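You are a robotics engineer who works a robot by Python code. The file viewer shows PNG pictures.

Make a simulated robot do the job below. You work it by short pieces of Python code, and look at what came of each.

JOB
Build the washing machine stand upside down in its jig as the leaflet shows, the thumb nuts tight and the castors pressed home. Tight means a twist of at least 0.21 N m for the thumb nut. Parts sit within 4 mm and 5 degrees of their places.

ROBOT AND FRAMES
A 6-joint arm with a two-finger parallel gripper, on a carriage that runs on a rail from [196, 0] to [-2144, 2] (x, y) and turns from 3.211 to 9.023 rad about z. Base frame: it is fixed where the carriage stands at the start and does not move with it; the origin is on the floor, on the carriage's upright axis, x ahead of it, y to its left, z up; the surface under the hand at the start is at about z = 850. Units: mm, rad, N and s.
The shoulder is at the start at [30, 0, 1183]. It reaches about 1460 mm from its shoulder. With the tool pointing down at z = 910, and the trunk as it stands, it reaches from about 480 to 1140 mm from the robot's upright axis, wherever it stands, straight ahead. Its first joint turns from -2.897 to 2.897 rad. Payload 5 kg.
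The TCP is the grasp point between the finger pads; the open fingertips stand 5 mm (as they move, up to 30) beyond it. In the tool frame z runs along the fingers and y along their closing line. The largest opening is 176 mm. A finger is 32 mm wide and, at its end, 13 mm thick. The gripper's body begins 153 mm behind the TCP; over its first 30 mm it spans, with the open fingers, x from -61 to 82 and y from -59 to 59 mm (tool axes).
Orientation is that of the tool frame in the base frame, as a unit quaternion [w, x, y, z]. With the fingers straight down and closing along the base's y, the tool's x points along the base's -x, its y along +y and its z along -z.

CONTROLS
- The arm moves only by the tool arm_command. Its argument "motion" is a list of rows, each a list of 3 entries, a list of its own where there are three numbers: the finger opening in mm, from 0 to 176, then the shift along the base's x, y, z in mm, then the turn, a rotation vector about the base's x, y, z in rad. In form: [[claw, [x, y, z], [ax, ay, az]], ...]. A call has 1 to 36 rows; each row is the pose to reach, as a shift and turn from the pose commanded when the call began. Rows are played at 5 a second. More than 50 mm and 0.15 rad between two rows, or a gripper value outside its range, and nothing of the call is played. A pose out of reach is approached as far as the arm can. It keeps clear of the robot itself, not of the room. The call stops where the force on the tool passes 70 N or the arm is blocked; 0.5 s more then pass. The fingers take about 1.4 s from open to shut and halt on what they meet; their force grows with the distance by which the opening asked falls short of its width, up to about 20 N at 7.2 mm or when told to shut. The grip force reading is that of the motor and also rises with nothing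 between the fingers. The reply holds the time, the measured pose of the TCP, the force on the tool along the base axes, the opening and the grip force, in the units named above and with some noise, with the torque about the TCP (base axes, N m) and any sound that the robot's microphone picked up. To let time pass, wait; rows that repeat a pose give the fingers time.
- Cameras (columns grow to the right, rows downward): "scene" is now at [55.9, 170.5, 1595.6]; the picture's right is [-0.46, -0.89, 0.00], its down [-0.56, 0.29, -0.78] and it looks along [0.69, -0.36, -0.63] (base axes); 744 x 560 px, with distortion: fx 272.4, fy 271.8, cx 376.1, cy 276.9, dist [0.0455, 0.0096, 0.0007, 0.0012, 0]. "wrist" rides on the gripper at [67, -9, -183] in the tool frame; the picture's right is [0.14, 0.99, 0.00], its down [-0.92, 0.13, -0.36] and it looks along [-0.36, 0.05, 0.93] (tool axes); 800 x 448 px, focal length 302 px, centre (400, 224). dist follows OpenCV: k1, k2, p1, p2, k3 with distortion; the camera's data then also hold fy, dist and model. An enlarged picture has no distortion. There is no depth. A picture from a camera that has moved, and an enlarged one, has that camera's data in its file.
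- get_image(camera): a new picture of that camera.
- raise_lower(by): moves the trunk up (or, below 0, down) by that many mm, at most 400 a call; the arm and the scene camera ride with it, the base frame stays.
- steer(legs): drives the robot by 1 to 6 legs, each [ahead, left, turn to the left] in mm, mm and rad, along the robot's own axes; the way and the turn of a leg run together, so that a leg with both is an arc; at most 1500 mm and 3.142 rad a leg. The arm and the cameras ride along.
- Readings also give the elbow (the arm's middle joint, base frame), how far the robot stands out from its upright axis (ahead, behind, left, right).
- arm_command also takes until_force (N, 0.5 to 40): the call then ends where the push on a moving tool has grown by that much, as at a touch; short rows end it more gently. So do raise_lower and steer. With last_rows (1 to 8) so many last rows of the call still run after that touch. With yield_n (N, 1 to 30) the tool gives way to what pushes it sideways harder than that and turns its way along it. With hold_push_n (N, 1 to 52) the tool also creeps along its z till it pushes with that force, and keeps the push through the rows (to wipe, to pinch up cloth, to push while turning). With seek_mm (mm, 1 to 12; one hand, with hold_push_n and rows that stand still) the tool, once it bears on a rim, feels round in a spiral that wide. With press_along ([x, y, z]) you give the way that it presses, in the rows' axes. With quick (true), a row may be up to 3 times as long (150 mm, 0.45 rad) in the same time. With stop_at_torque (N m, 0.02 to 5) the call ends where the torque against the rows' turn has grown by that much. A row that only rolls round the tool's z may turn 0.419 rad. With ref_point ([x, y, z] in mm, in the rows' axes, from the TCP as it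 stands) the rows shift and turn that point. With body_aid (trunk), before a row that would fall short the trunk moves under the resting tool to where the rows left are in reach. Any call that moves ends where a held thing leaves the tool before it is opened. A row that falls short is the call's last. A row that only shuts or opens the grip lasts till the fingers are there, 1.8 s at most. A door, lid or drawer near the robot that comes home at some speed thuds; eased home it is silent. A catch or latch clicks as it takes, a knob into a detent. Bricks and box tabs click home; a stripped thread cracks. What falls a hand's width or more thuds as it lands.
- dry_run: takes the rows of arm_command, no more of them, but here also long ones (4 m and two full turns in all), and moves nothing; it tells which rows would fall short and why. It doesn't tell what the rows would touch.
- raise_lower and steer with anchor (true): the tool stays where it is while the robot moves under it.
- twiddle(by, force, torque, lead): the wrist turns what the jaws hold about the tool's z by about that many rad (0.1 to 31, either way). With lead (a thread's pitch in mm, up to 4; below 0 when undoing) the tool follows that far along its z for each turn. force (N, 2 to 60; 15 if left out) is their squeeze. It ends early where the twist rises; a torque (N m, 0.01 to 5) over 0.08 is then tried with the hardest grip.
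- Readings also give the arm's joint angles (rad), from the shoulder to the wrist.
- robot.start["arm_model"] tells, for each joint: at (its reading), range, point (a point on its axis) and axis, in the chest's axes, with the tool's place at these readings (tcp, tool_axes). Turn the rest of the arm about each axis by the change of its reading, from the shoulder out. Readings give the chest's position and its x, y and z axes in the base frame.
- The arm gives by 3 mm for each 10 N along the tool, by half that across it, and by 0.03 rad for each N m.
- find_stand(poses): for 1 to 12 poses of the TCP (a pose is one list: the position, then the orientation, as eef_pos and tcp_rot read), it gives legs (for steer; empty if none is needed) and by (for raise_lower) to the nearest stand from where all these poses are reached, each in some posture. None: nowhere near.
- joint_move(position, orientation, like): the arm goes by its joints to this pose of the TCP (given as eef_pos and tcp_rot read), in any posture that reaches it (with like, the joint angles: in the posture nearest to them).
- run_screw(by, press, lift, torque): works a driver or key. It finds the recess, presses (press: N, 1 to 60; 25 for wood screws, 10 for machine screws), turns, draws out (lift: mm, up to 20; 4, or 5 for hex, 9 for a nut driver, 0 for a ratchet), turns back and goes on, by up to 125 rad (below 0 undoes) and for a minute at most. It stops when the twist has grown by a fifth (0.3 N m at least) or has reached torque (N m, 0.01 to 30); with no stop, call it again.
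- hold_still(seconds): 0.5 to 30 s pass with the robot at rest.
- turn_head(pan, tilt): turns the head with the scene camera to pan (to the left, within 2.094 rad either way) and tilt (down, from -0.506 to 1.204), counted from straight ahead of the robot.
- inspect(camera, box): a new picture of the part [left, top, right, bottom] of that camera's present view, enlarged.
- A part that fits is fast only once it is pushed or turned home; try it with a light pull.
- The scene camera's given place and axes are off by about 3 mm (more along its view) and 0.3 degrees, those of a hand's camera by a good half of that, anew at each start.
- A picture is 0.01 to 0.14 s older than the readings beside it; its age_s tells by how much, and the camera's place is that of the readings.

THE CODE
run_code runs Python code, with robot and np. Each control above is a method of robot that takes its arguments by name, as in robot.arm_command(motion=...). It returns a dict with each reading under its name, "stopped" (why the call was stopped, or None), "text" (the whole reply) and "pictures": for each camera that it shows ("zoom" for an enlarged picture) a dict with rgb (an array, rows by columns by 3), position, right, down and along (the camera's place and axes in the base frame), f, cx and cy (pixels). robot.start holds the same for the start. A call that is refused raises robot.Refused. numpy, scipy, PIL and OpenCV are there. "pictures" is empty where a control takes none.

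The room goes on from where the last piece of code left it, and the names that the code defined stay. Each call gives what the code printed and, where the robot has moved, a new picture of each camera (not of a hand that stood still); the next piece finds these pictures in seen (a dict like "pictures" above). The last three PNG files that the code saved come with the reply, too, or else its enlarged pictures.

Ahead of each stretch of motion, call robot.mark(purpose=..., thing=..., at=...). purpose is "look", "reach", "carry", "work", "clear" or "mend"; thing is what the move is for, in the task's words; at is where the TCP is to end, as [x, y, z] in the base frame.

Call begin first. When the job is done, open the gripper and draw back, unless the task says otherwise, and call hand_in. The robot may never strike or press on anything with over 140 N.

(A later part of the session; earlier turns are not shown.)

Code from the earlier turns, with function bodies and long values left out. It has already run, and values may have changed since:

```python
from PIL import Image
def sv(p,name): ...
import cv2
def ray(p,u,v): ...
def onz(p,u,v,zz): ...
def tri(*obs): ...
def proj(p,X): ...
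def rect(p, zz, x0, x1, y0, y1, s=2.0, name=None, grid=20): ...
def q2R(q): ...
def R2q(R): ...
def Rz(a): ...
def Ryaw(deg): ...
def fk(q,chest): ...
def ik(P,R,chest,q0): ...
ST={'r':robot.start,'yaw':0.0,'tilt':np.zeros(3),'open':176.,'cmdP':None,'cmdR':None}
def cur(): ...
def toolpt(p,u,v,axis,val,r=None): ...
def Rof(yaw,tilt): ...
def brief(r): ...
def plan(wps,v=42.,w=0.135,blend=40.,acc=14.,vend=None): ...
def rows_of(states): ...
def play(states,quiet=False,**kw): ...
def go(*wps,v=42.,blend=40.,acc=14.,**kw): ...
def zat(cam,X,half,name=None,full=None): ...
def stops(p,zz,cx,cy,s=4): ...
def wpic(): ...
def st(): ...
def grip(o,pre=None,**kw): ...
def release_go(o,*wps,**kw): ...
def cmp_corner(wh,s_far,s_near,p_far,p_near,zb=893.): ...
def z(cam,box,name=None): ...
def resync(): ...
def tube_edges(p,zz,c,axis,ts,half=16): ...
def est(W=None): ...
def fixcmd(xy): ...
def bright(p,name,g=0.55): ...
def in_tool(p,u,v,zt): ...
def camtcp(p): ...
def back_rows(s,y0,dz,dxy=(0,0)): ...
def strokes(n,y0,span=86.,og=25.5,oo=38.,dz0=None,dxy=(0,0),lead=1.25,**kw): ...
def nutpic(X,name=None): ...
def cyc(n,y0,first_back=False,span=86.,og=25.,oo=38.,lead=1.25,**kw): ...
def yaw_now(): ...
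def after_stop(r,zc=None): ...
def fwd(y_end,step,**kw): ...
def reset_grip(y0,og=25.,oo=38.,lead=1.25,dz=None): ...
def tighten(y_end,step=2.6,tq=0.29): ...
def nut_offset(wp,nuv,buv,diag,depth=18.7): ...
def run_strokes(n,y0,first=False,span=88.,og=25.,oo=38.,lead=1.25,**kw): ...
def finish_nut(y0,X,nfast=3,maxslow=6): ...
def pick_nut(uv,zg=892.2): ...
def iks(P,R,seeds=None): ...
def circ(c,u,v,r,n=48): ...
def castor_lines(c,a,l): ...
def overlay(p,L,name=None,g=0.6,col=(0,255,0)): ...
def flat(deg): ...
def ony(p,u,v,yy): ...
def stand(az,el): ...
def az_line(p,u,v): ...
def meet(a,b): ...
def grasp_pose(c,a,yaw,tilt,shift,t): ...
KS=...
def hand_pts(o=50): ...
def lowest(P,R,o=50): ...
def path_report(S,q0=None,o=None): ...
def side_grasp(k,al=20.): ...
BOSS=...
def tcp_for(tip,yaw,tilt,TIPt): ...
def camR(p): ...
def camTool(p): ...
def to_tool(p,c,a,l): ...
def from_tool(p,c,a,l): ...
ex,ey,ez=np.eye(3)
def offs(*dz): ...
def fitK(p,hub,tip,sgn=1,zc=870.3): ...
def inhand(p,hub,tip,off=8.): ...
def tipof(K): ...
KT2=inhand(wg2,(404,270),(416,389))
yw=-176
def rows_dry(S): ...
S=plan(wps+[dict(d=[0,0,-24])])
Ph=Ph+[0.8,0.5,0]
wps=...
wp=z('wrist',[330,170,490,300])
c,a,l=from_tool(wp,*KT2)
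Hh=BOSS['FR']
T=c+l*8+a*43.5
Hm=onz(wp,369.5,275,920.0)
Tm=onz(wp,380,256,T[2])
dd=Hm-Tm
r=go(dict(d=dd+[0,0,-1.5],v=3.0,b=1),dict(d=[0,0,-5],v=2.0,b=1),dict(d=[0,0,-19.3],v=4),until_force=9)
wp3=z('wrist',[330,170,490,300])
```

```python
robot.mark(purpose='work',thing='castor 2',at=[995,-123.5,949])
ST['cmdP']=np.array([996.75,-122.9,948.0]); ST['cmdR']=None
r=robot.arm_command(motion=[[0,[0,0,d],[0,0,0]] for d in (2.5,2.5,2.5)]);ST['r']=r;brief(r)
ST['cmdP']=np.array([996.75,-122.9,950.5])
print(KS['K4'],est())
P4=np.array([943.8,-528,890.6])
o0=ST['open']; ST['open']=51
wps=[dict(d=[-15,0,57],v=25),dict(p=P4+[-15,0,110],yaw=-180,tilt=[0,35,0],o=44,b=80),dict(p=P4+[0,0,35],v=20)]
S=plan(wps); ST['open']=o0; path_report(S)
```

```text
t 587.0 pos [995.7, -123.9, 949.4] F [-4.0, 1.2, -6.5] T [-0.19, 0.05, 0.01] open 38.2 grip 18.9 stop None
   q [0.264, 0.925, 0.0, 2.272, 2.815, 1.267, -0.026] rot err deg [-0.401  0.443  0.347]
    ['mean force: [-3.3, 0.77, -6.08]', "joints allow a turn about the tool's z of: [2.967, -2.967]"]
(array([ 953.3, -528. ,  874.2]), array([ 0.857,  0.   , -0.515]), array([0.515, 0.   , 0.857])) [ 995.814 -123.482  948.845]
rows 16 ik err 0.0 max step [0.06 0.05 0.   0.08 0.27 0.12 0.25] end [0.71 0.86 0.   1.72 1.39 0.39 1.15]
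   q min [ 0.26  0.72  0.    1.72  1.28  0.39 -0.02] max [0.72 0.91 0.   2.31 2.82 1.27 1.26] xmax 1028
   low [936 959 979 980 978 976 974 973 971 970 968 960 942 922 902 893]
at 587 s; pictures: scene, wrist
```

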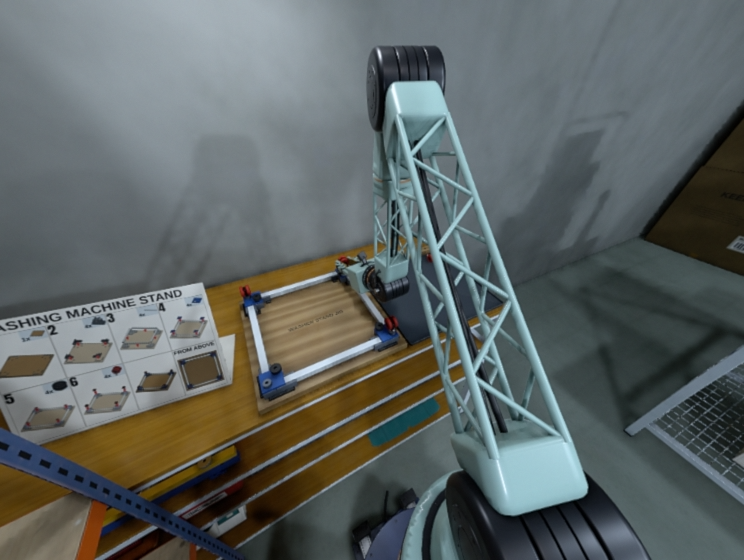

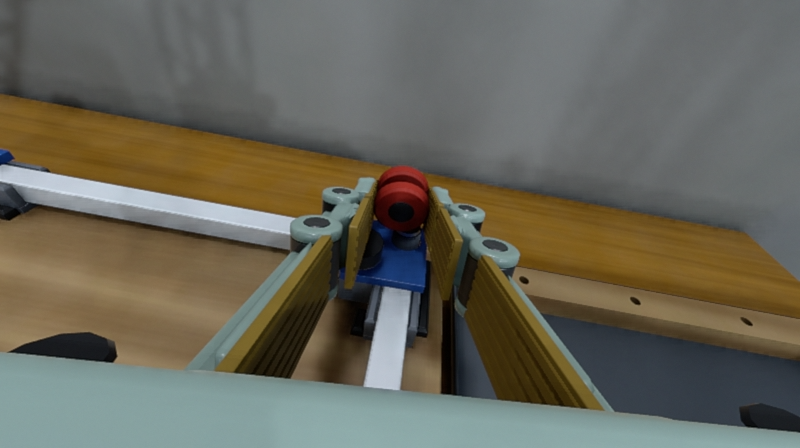

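```python
robot.mark(purpose='clear',thing='castor 2',at=[981,-123,1005])
s=st(); s[2]-=3; s[0]-=0.8
s2=s.copy(); s2[7]=51
ST0=dict(ST); ST['cmdP']=s[:3].copy(); ST['open']=51
wps=[dict(d=[-15,0,62],v=25,b=25),dict(p=P4+[-25,0,110],yaw=-180,tilt=[0,35,0],o=44,b=80),dict(p=P4+[-10,0,35],v=20)]
S=plan(wps,w=0.1); ST['cmdP']=ST0['cmdP']; ST['open']=ST0['open']
r=play([s,s2]+list(S[:4]))
if not r['stopped']:
    robot.mark(purpose='reach',thing='castor 4',at=list(P4))
    r=play(S[4:])
wk=zat('wrist',KS['K4'][0]+[15,0,0],80)
overlay(wk,castor_lines(*KS['K4']),'a.png'); bright(wk,'b.png',0.6)
print(ST['cmdP'],est(),camtcp(wk))
sp=zat('scene',KS['K4'][0],24,'c.png')
```

```text
t 588.9 pos [974.0, -165.2, 1008.8] F [1.2, -0.5, -1.7] T [0.06, -0.01, 0.08] open 50.6 grip 0.3 stop None
   q [0.337, 0.791, 0.0, 2.3, 2.733, 1.117, 0.021] rot err deg [-0.061 -0.171  0.059]
    ["joints allow a turn about the tool's z of: [2.967, -2.967]"]
t 591.9 pos [931.9, -527.8, 923.9] F [0.0, -0.1, 0.9] T [0.0, -0.02, -0.01] open 44.5 grip 0.0 stop None
   q [0.723, 0.853, 0.0, 1.742, 1.428, 0.394, 1.096] rot err deg [-0.069 -0.275  0.219]
    ["joints allow a turn about the tool's z of: [1.92, -4.014]"]
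[ 933.8 -528.   925.6] [ 931.76  -528.117  924.31 ] [ 931.324 -529.048  924.669]
at 592 s; pictures: scene, wrist, a.png, b.png, c.png
```

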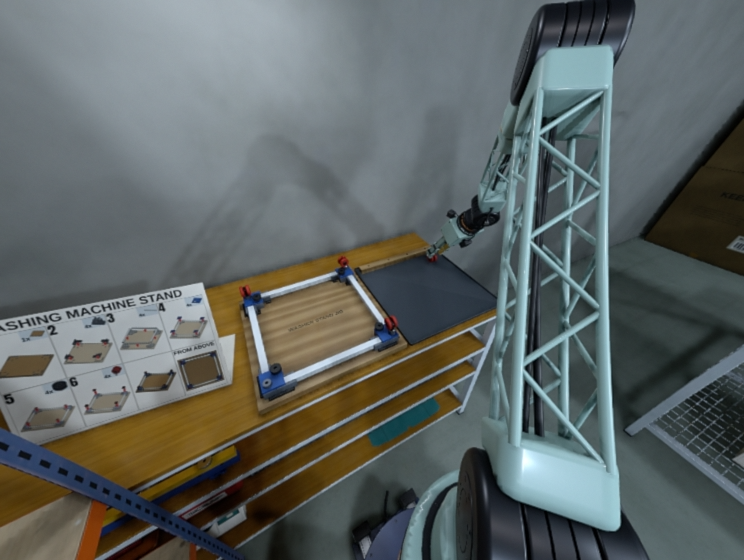

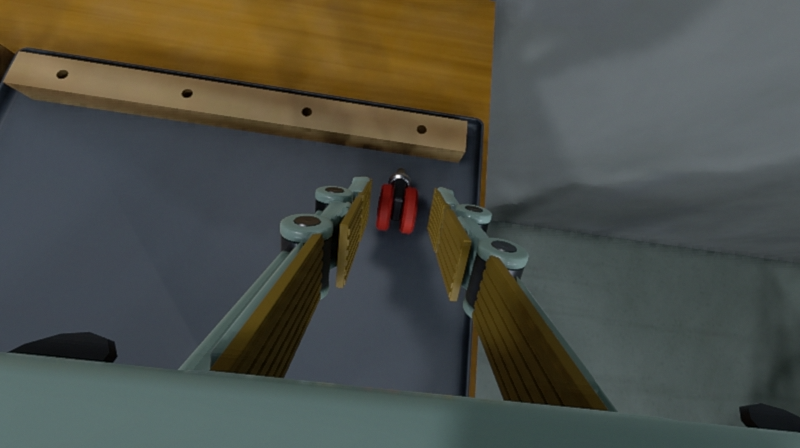

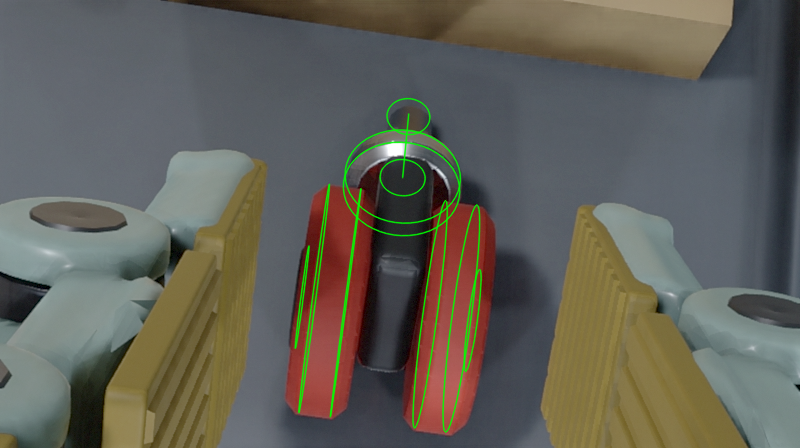

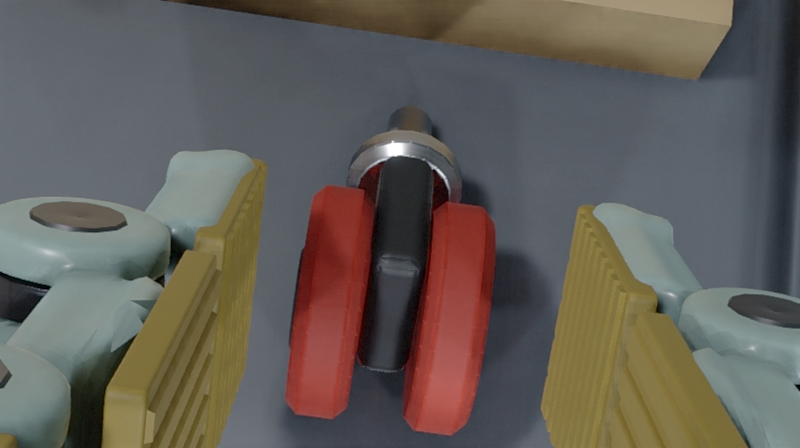

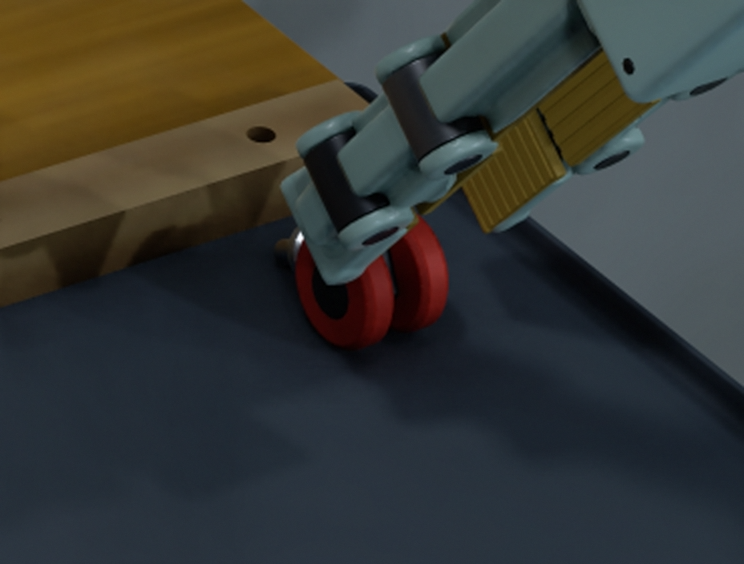

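```python
W=seen['wrist']
print(onz(W,476,170,855.3),onz(W,481,170,865),onz(W,466,380,855.3))
yr=onz(W,476,170,855.3)[1]
assert yr<-568
P4=np.array([944.8,-527.6,891.2])
r=go(dict(p=P4+[-2,0,5],v=14),until_force=6)
if not r['stopped']:
    r=grip(0,pre=[dict(p=P4)])
wg4=z('wrist',[330,140,480,260]);bright(wg4,'b.png',0.6)
overlay(wg4,castor_lines(*KS['K4']),'a.png');print(est(),camtcp(wg4))
sp=zat('scene',KS['K4'][0],24,'c.png')
```

```text
[1007.059 -598.651  855.3  ] [1003.006 -600.276  865.   ] [ 825.523 -600.598  855.3  ]
t 593.6 pos [941.3, -529.1, 897.3] F [-0.4, 0.7, -0.7] T [-0.01, -0.03, -0.04] open 44.5 grip 0.0 stop None
   q [0.714, 0.895, 0.0, 1.724, 1.489, 0.387, 1.04] rot err deg [-0.069 -0.275  0.219]
    ["joints allow a turn about the tool's z of: [1.92, -4.014]"]
t 594.5 pos [944.4, -529.0, 892.1] F [-0.3, 0.7, 0.0] T [0.02, 0.02, -0.02] open 29.7 grip 19.9 stop None
   q [0.712, 0.902, 0.0, 1.719, 1.491, 0.386, 1.038] rot err deg [-0.069 -0.166  0.219]
    ["joints allow a turn about the tool's z of: [1.92, -4.014]"]
[ 944.181 -528.567  891.861] [ 943.731 -528.138  891.549]
at 595 s; pictures: scene, wrist, b.png, a.png, c.png
```

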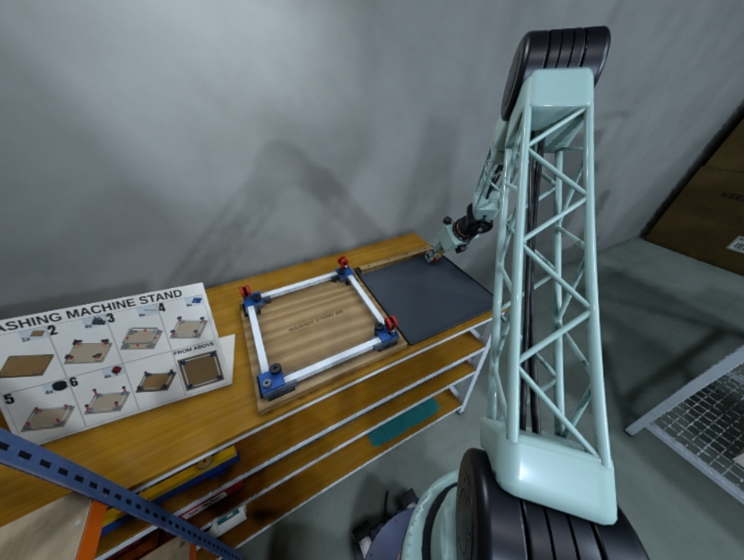

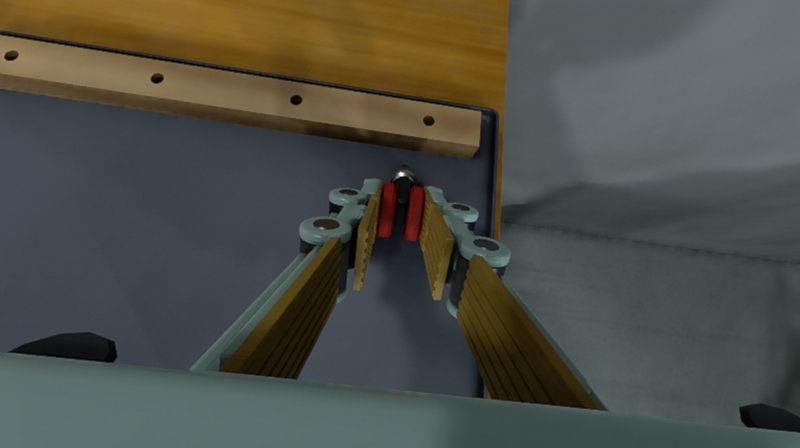

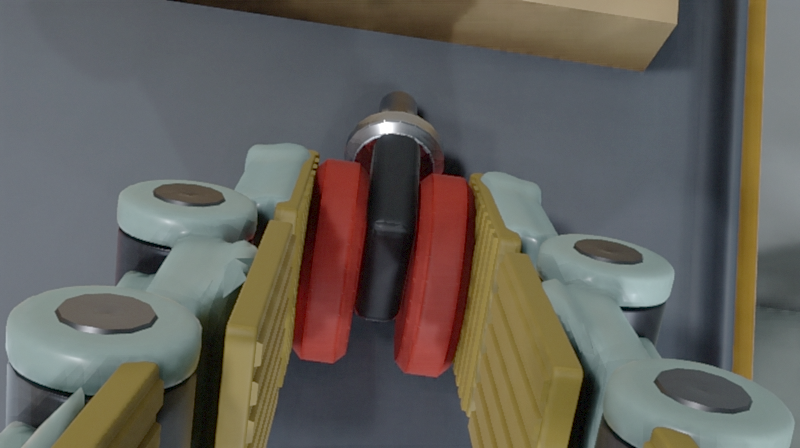

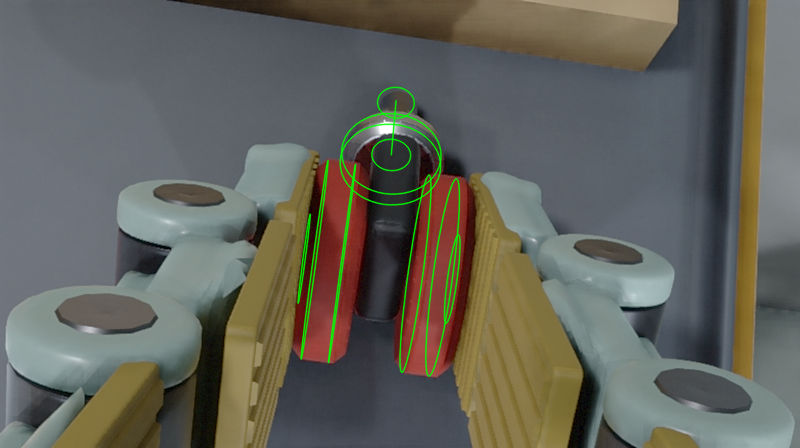

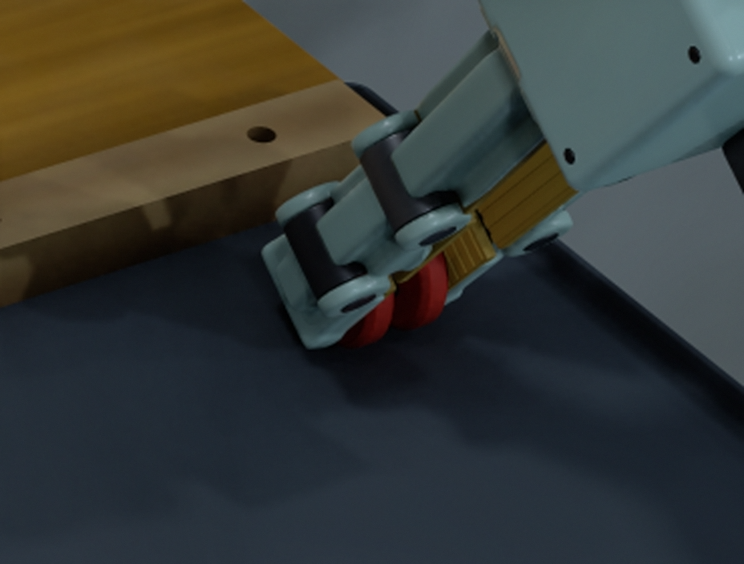

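```python
th=np.radians(31.3);K4g=(np.array([953.3,-528.7,874.2]),np.array([np.cos(th),0,-np.sin(th)]),np.array([np.sin(th),0,np.cos(th)]))
overlay(wg4,castor_lines(*K4g),'a.png')
KT4=to_tool(wg4,*K4g);print(KT4,tipof(KT4))
tl=-np.degrees(np.arctan2(KT4[1][0],KT4[1][2]));print(tl)
Ph=tcp_for(BOSS['NL']+[0,0,7],-90,(0,tl,0),tipof(KT4));print(Ph,Rof(-90,(0,tl,0))@KT4[1],Rof(-90,(0,tl,0))@KT4[2])
wps=[dict(d=[-1,0,12],v=5,b=3),dict(d=[-15,10,110],v=30,b=60),dict(p=[730,-100,1075],yaw=-125,tilt=[0,0,0],b=150),dict(p=Ph+[0,0,50],yaw=-90,tilt=[0,tl,0],b=35),dict(p=Ph,v=12)]
S=plan(wps);path_report(S);print(S[:,:4].round(0))
print(rows_dry(S[:36]))
```

```text
(array([-2.149,  0.589, 19.696]), array([0.4  , 0.004, 0.916]), array([ 0.916,  0.005, -0.401])) [23.002  0.813 57.267]
-23.606230705234672
[636.687 251.355 988.986] [ 0.004 -0.    -1.   ] [0.005 1.    0.   ]
rows 30 ik err 0.0 max step [0.1  0.04 0.   0.03 0.14 0.04 0.1 ] end [-0.66  0.58  0.    2.13 -0.48  0.75  2.64]
   q min [-0.66  0.39  0.    1.72 -0.48  0.38  1.06] max [0.71 0.9  0.   2.19 1.48 0.81 2.64] xmax 974
   low [ 863  868  881  907  936  964  983  991  996 1002 1007 1013 1019 1025 1030 1034 1036 1037 1036 1033 1029 1025 1020 1016 1012 1006  990  977  965  956]
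[[ 944. -528.  896. -180.]
 [ 944. -528.  901. -180.]
 [ 942. -527.  914. -180.]
 [ 939. -524.  940. -180.]
 [ 935. -521.  968. -180.]
 [ 926. -509.  997. -179.]
 [ 912. -482. 1017. -175.]
 [ 895. -447. 1024. -171.]
 [ 878. -410. 1029. -166.]
 [ 860. -373. 1035. -161.]
 [ 843. -337. 1040. -156.]
 [ 825. -300. 1045. -151.]
 [ 808. -263. 1051. -147.]
 [ 790. -227. 1056. -142.]
 [ 773. -190. 1061. -137.]
 [ 758. -152. 1064. -132.]
 [ 743. -114. 1066. -128.]
 [ 728.  -75. 1067. -123.]
 [ 715.  -37. 1066. -119.]
 [ 703.    3. 1064. -115.]
 [ 692.   42. 1060. -111.]
 [ 682.   81. 1056. -107.]
 [ 671.  121. 1052. -103.]
 [ 661.  160. 1048.  -99.]
 [ 650.  199. 1044.  -95.]
 [ 641.  234. 1039.  -92.]
 [ 637.  250. 1023.  -90.]
 [ 637.  251. 1009.  -90.]
 [ 637.  251.  998.  -90.]
 [ 637.  251.  989.  -90.]]
every row is in reach
at 595 s; pictures: scene, wrist, a.png
```

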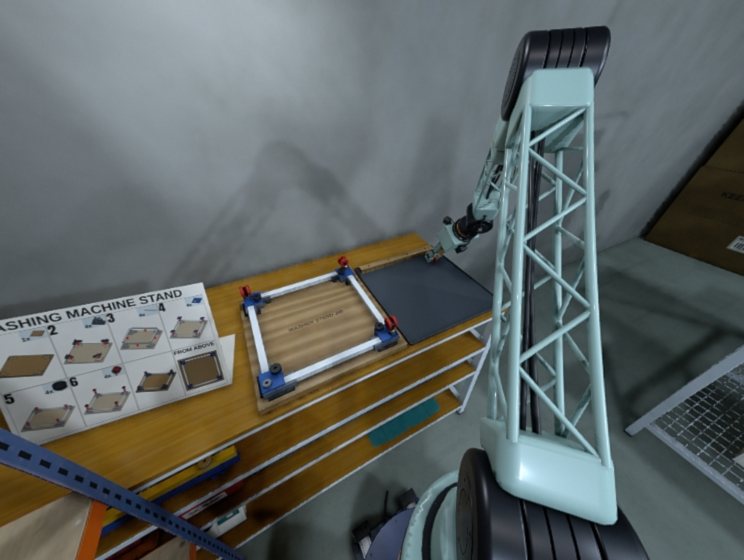

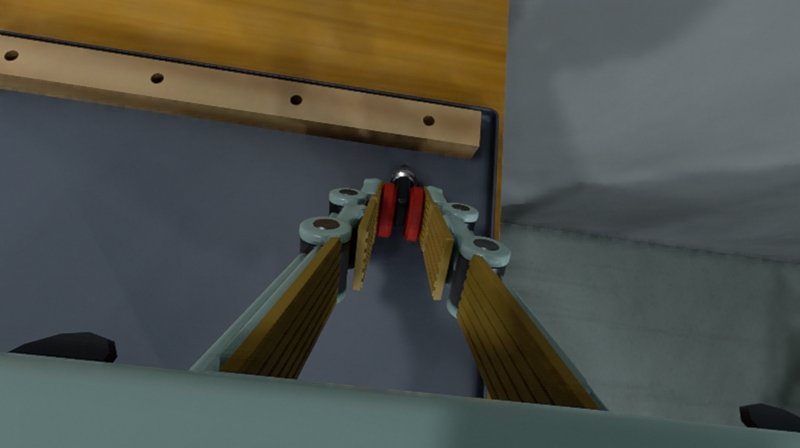

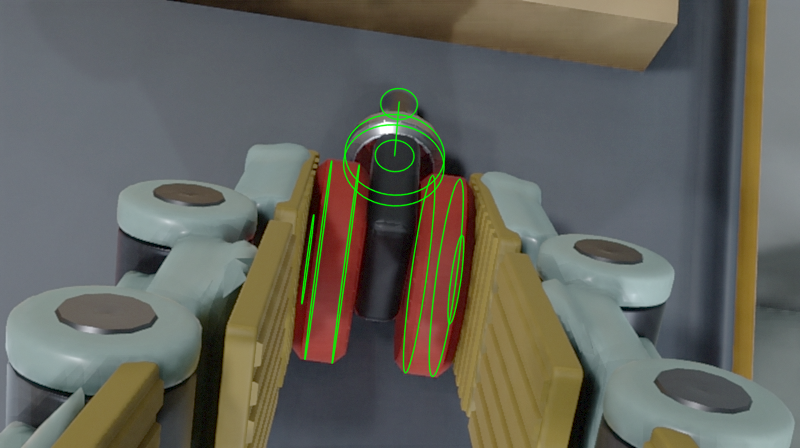

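```python
robot.mark(purpose='carry',thing='castor 4',at=list(Ph-[0,0,26]))
r=play(S)
wp=z('wrist',[330,140,480,260]); bright(wp,'a.png',0.6)
c,a,l=from_tool(wp,*KT4)
Hh=BOSS['NL']
overlay(wp,castor_lines(c,a,l)+[circ(Hh,ex,ey,11),circ(Hh,ex,ey,4.25)],'b.png')
print(ST['cmdP'],camtcp(wp),est(), c+l*8+a*44.5, a)
sp=zat('scene',Hh+[0,0,15],24);bright(sp,'c.png',0.7)
```

```text
t 600.9 pos [636.6, 250.5, 990.2] F [0.2, 0.5, -0.4] T [-0.05, 0.03, 0.0] open 29.7 grip 19.4 stop None
   q [-0.653, 0.576, 0.0, 2.133, -0.476, 0.752, 2.625] rot err deg [0.017 0.271 0.109]
    ["joints allow a turn about the tool's z of: [0.349, -5.585]"]
[636.687 251.355 988.986] [636.813 250.693 987.945] [636.795 250.391 989.281] [637.231 249.037 926.249] [-0.002  0.003 -1.   ]
at 601 s; pictures: scene, wrist, a.png, b.png, c.png
```

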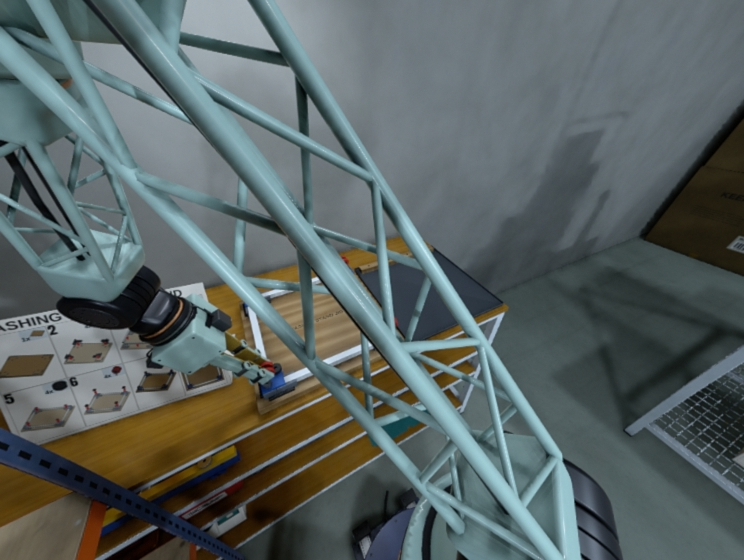

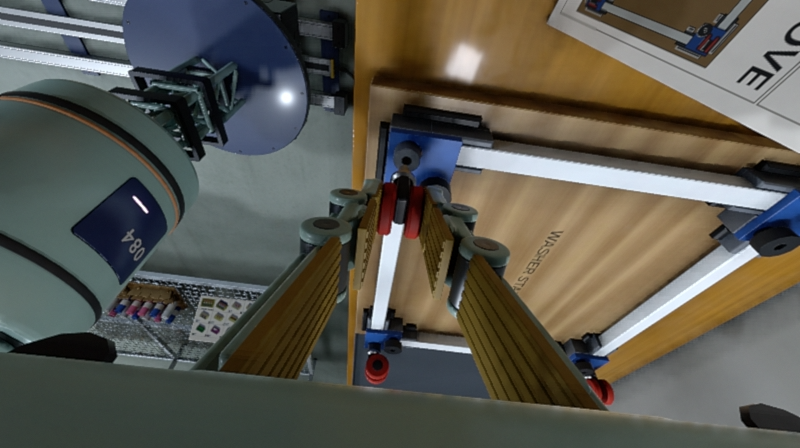

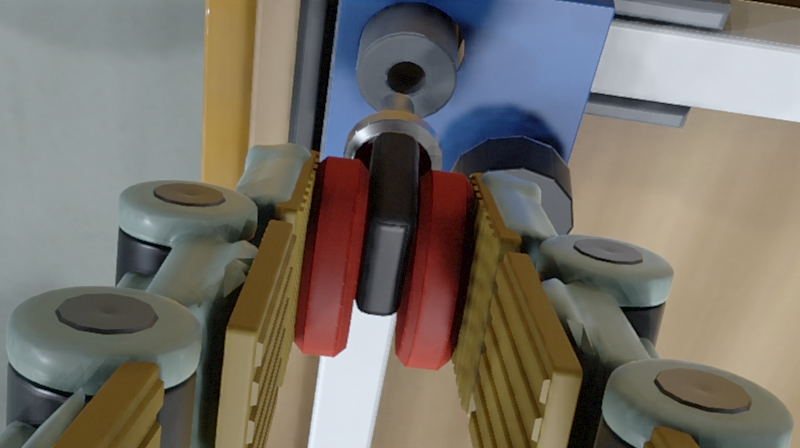

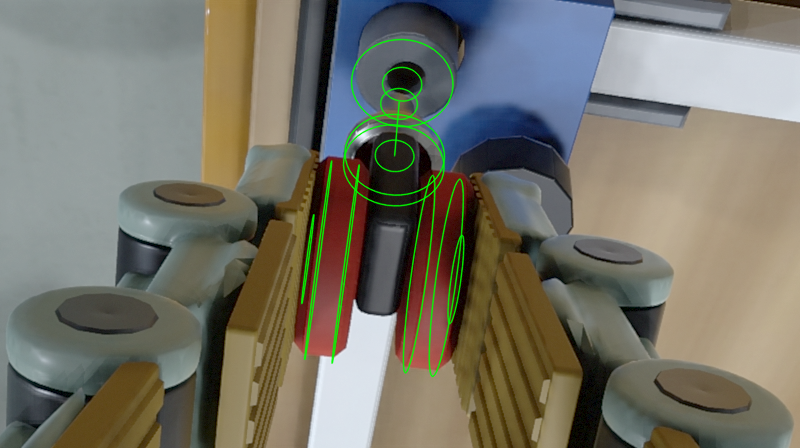

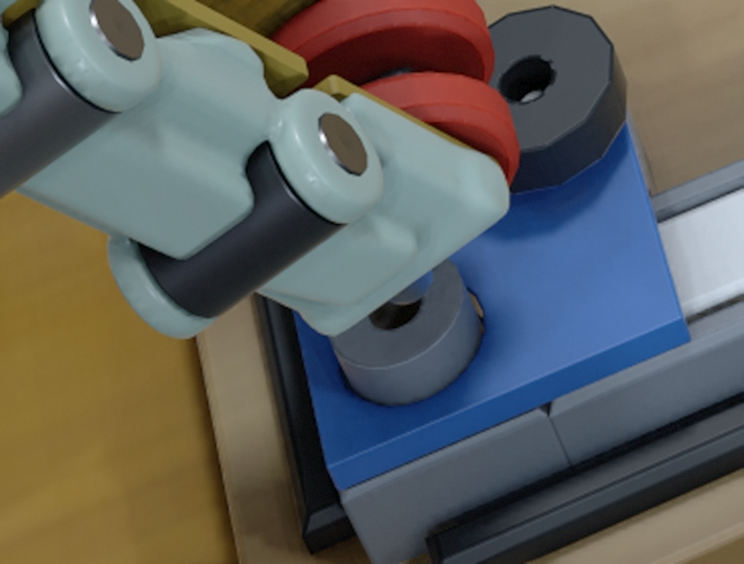

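```python
def big(p,box,name,k=4,g=0.6):
    im=(255*(np.asarray(p['rgb'])/255.)**g).astype(np.uint8)[box[1]:box[3],box[0]:box[2]]
    Image.fromarray(cv2.resize(im,None,fx=k,fy=k,interpolation=cv2.INTER_CUBIC)).save(name)
big(wp,(320,20,480,200),'a.png');big(sp,(320,240,500,380),'b.png')
```

```text
at 601 s; pictures: a.png, b.png
```

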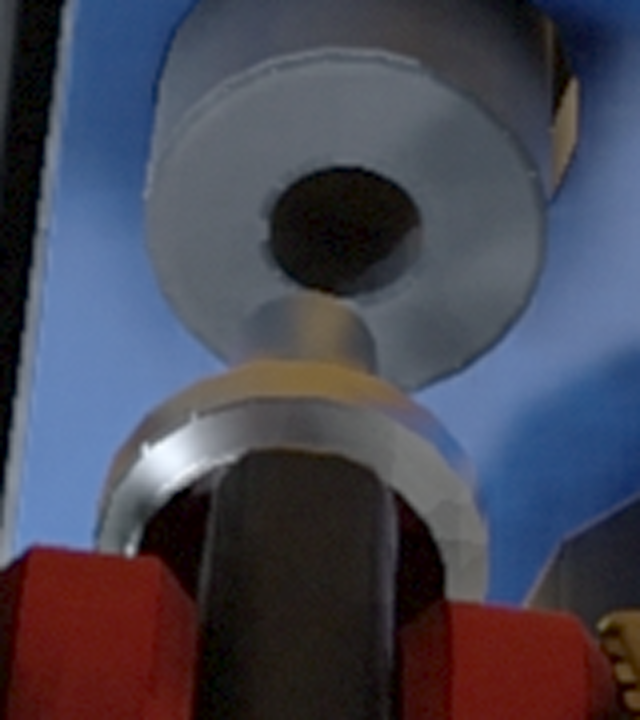

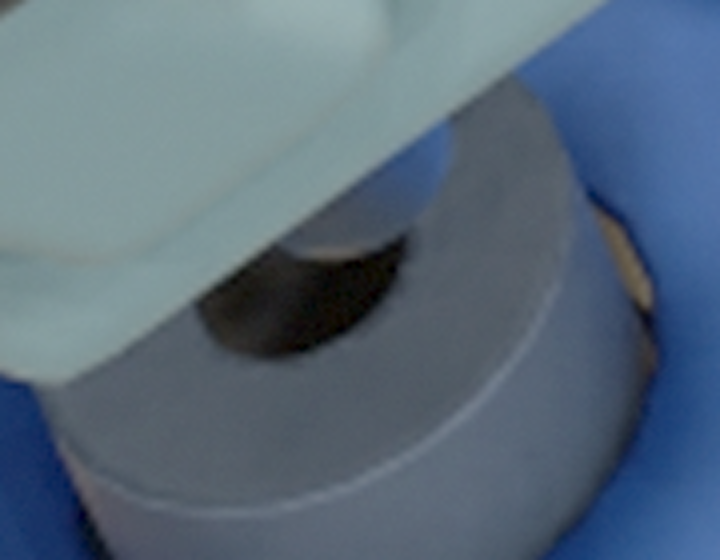

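```python
Hm,e1=tri((wp,406.3,78),(sp,395.8,307.5));Tm,e2=tri((wp,396.5,107),(sp,408.8,283.7));print(Hm,e1,Tm,e2,Hm-Tm)
overlay(sp,[circ(onz(sp,395.8,307.5,920.3),ex,ey,4.25),circ(onz(sp,395.8,307.5,920.3),ex,ey,11),circ(onz(sp,408.8,283.7,927),ex,ey,3.7)],'a.png')
for zt in (926,927,928): print(zt,onz(wp,406.3,78,920.3)-onz(wp,396.5,107,zt),onz(sp,395.8,307.5,920.3)-onz(sp,408.8,283.7,zt))
```

```text
[639.76  249.388 920.414] [2.1, 2.1] [638.505 245.932 926.86 ] [2.2, 2.2] [ 1.255  3.456 -6.446]
926 [ 1.304  3.853 -5.7  ] [ 0.59   3.407 -5.7  ]
927 [ 1.346  3.176 -6.7  ] [ 1.302  3.517 -6.7  ]
928 [ 1.389  2.499 -7.7  ] [ 2.015  3.627 -7.7  ]
at 601 s; pictures: a.png
```

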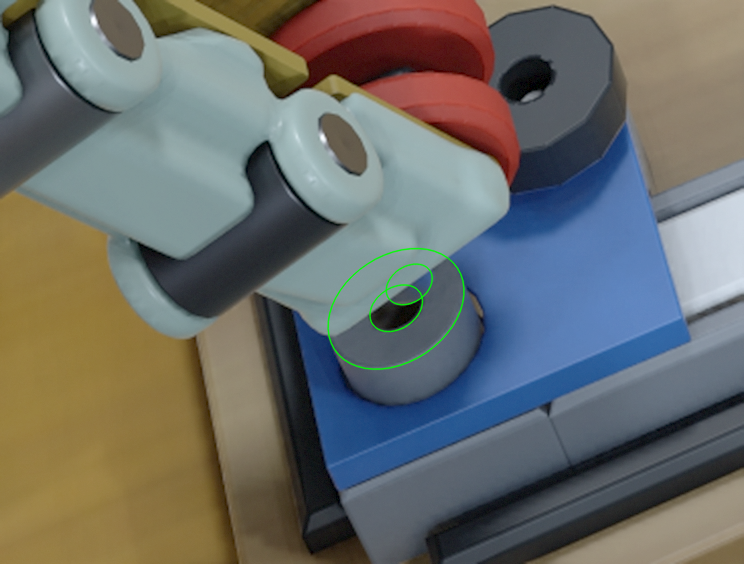

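```python
tl2=tl+2.0
Tt=np.array([21.0,0.5,58.3])
dd=np.array([1.3,3.4,0])-(Rof(-90,(0,tl2,0))@Tt-Rof(-90,(0,tl,0))@Tt);print(dd)
r=go(dict(d=dd+[0,0,-2.5],tilt=[0,tl2,0],v=3.0,b=1),dict(d=[0,0,-5],v=2.0,b=1),dict(d=[0,0,-19.5],v=4),until_force=9)
print(r['text'])
wp3=z('wrist',[330,140,480,260]); bright(wp3,'a.png',0.6); print(est())
sp3=zat('scene',Hh+[0,0,15],24);bright(sp3,'c.png',0.7)
```

```text
[1.3   1.24  0.106]
t 603.7 pos [638.4, 250.9, 965.4] F [3.2, -2.1, 1.2] T [0.15, -0.11, -0.03] open 29.7 grip 20.1 stop stopped in row 11: the force on the tool changed by as much as was asked; the commanded pose now lies on the row's line, as far along as the tool got
   q [-0.641, 0.599, 0.0, 2.155, -0.487, 0.675, 2.639] rot err deg [ 0.083 -0.174 -0.049]
    ["joints allow a turn about the tool's z of: [0.349, -5.585]", 'heard: snap', "stopped in row 11: the force on the tool changed by as much as was asked; the commanded pose now lies on the row's line, as far along as the tool got"]
clock: 603.7
eef_pos: [638.4, 250.9, 965.4]
tcp_rot: [0.133, 0.695, 0.694, -0.131]
contact_force: [3.2, -2.1, 1.2]
wrist_torque: [0.15, -0.11, -0.03]
opening: 29.7
grip_force: 20.1
joint angles: [-0.641, 0.599, 0.0, 2.155, -0.487, 0.675, 2.639]
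elbow: [460.0, 240.9, 1695.4]
joints allow a turn about the tool's z of: [0.349, -5.585]
trunk travel left (down, up): [-150.0, 200.0]
robot x, y, heading: [107.8, -1.9, 0.002]
stands out: [596.0, 2483.0, 439.0, 247.0]
chest position: [107.9, 0.6, 1182.5]
chest axes: [[1.0, 0.0014, 0.0], [-0.0014, 1.0, 0.0001], [0.0, -0.0001, 1.0]]
head pan, tilt: [-0.48, 0.682]
heard: snap
stopped in row 11: the force on the tool changed by as much as was asked; the commanded pose now lies on the row's line, as far along as the tool got
[637.816 250.763 966.235]
at 604 s; pictures: scene, wrist, a.png, c.png
```

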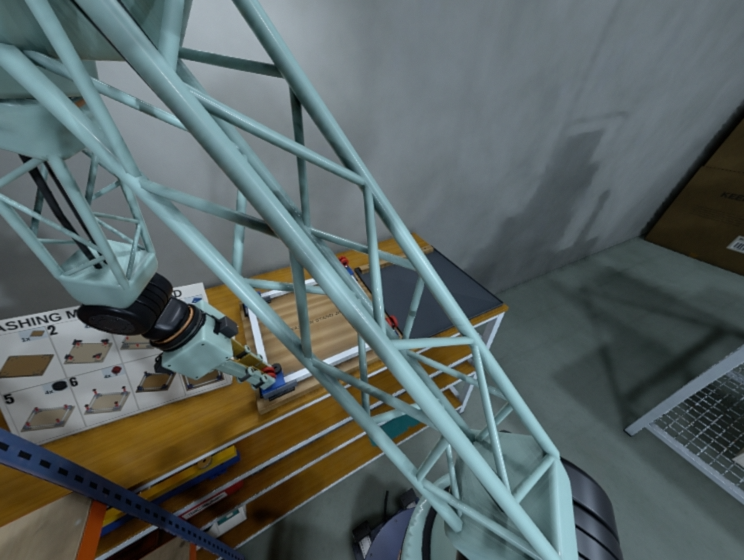

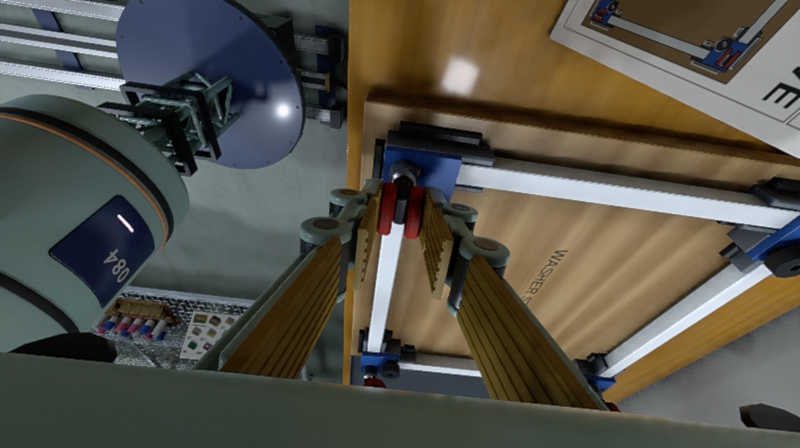

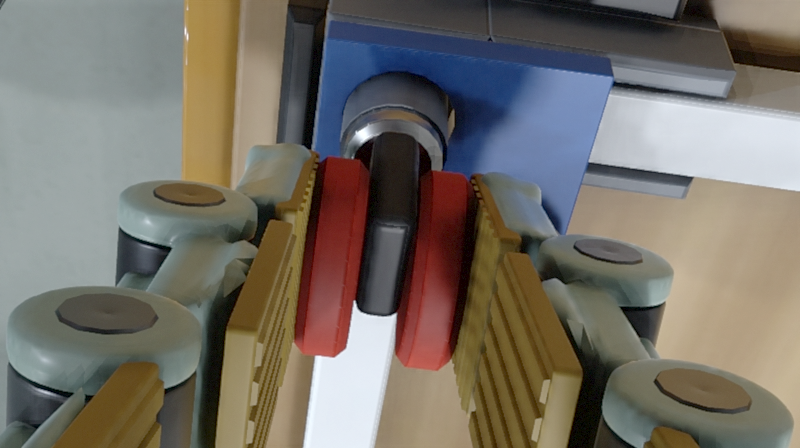

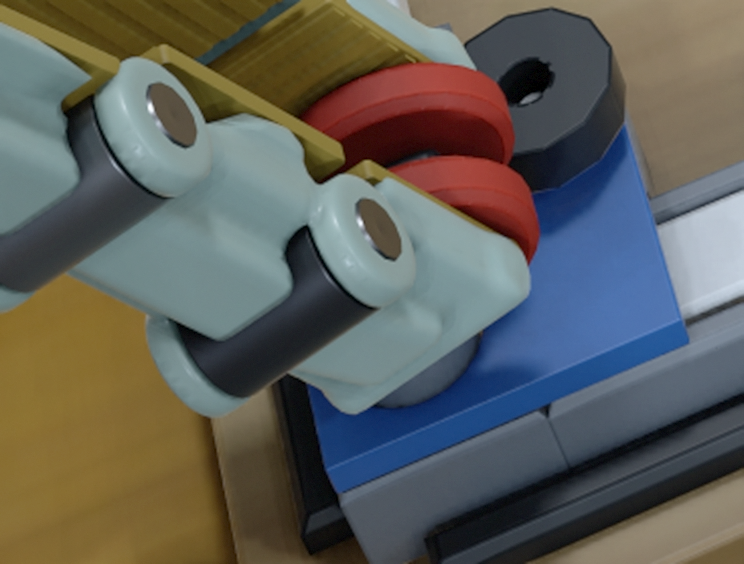

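```python
robot.mark(purpose='work',thing='castor 4',at=[638,251,968])
r=robot.arm_command(motion=[[0,[0,0,d],[0,0,0]] for d in (4,4,4)]);ST['r']=r;brief(r)
Fz=r['contact_force'][2]
ST['cmdP']=np.array([638.0,252.6,969.5]); ST['cmdR']=None; ST['tilt']=np.array([0,tl2,0.]); ST['yaw']=-90.
if Fz<-3:
    robot.mark(purpose='clear',thing='castor 4',at=[650,230,1120])
    s=st(); s[2]-=3; s2=s.copy(); s2[7]=50
    ST0=dict(ST); ST['cmdP']=s[:3].copy(); ST['open']=50
    S=plan([dict(d=[0,5,55],v=25,b=25),dict(p=[650,230,1120],tilt=[0,-15,0],o=70)]); ST['cmdP']=ST0['cmdP']; ST['open']=ST0['open']
    r=play([s,s2]+list(S))
```

```text
t 604.4 pos [638.0, 251.2, 967.6] F [4.4, -2.1, -6.5] T [0.27, 0.0, -0.02] open 29.7 grip 19.7 stop None
   q [-0.639, 0.595, 0.0, 2.155, -0.482, 0.677, 2.63] rot err deg [ 0.496  0.08  -0.015]
    ['mean force: [4.39, -1.37, -6.94]', "joints allow a turn about the tool's z of: [0.349, -5.585]"]
t 607.2 pos [649.7, 230.3, 1120.0] F [0.4, 0.7, -0.5] T [-0.03, 0.0, -0.02] open 73.5 grip 0.0 stop None
   q [-0.552, 0.356, 0.0, 2.096, -0.293, 0.855, 2.334] rot err deg [0.046 0.343 0.118]
    ["joints allow a turn about the tool's z of: [0.524, -5.236]"]
at 607 s; pictures: scene, wrist
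```

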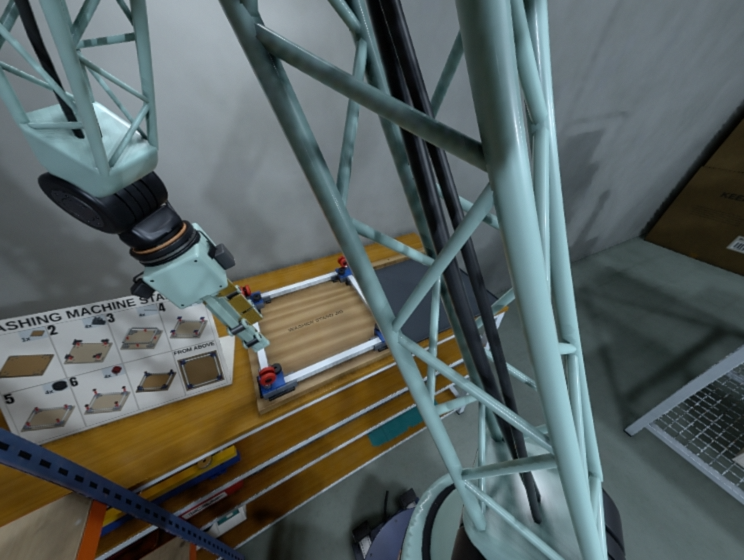

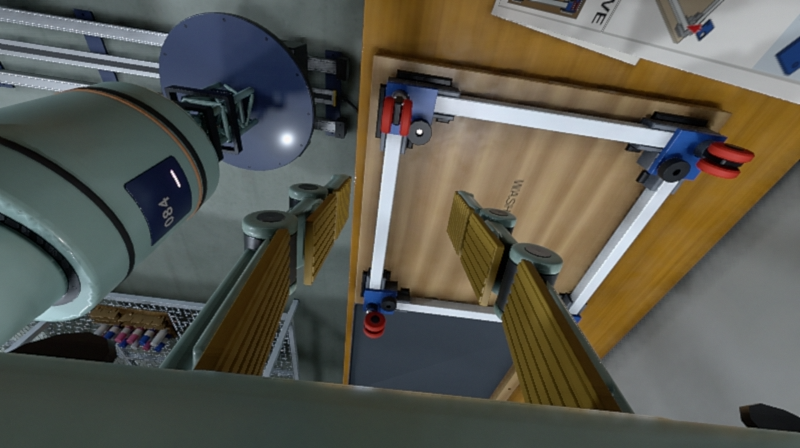

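```python
def Kat(k,ld):
    a=np.array([0,0,-1.]);l=np.array([np.cos(np.radians(ld)),np.sin(np.radians(ld)),0]);return BOSS[k]-l*8+[0,0,25.2],a,l
LD={'NR':180,'FL':0,'FR':-86,'NL':90}
ims=[]
for cam,k,h in [('wrist','NL',70),('wrist','FL',85),('wrist','NR',67),('scene','FR',24)]:
    p=zat(cam,BOSS[k]+[0,0,5],h)
    im=(255*(np.asarray(p['rgb'])/255.)**0.7).astype(np.uint8)
    ims.append(cv2.resize(im,(640,int(640*im.shape[0]/im.shape[1])))[:358] if cam=='wrist' else cv2.resize(im,(640,int(640*im.shape[0]/im.shape[1])))[60:418])
Image.fromarray(np.vstack([np.hstack(ims[:2]),np.hstack(ims[2:])])).save('a.png')
p=zat('scene',BOSS['NL']+[0,0,10],28);bright(p,'b.png',0.7)
p=z('scene',[160,335,245,400]);bright(p,'c.png',0.8)
```

```text
at 607 s; pictures: a.png, b.png, c.png
```

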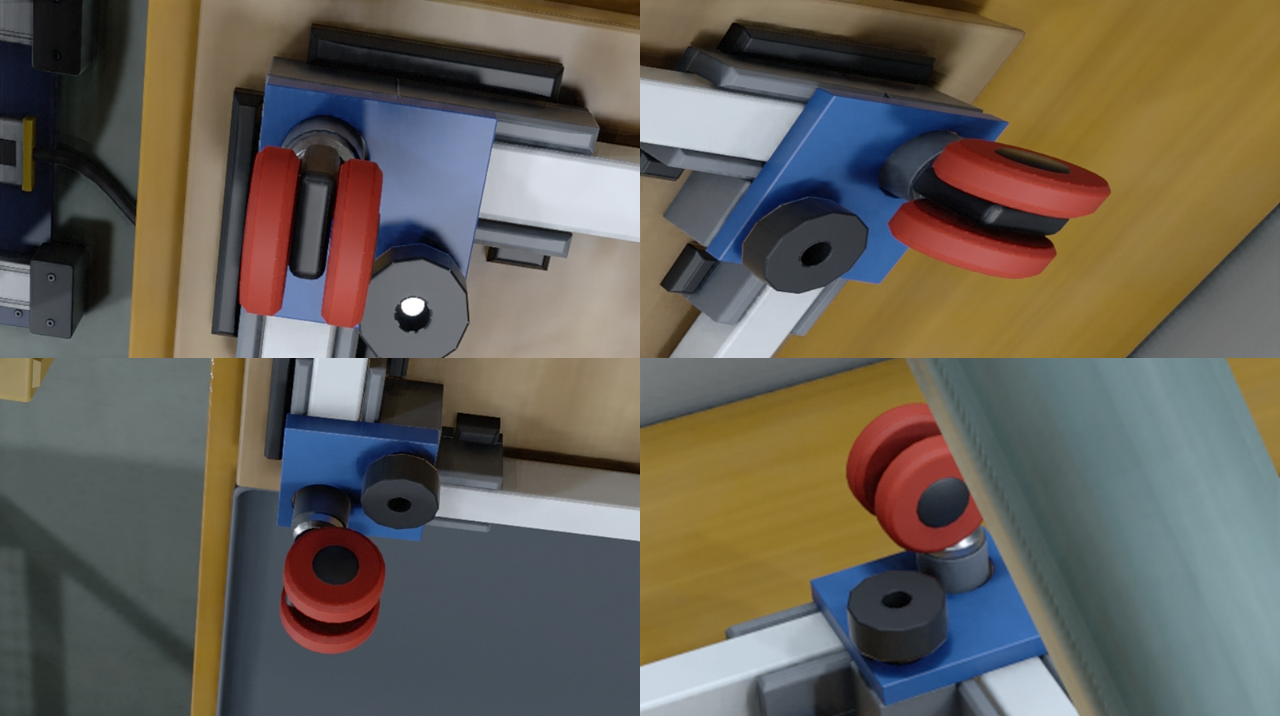

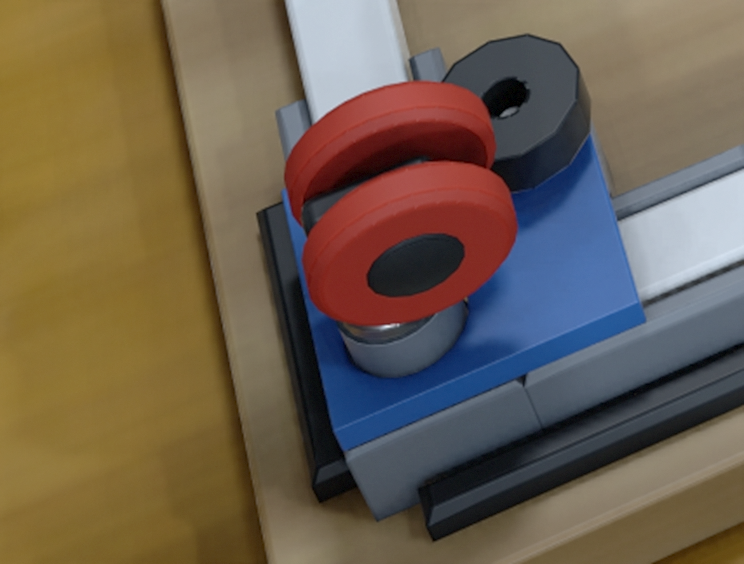

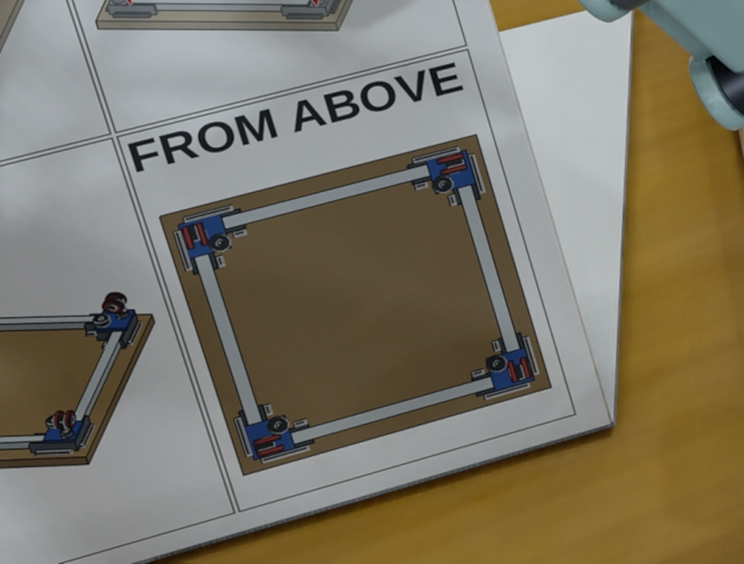

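Request:
hand_in()

```text
Handed in.
```

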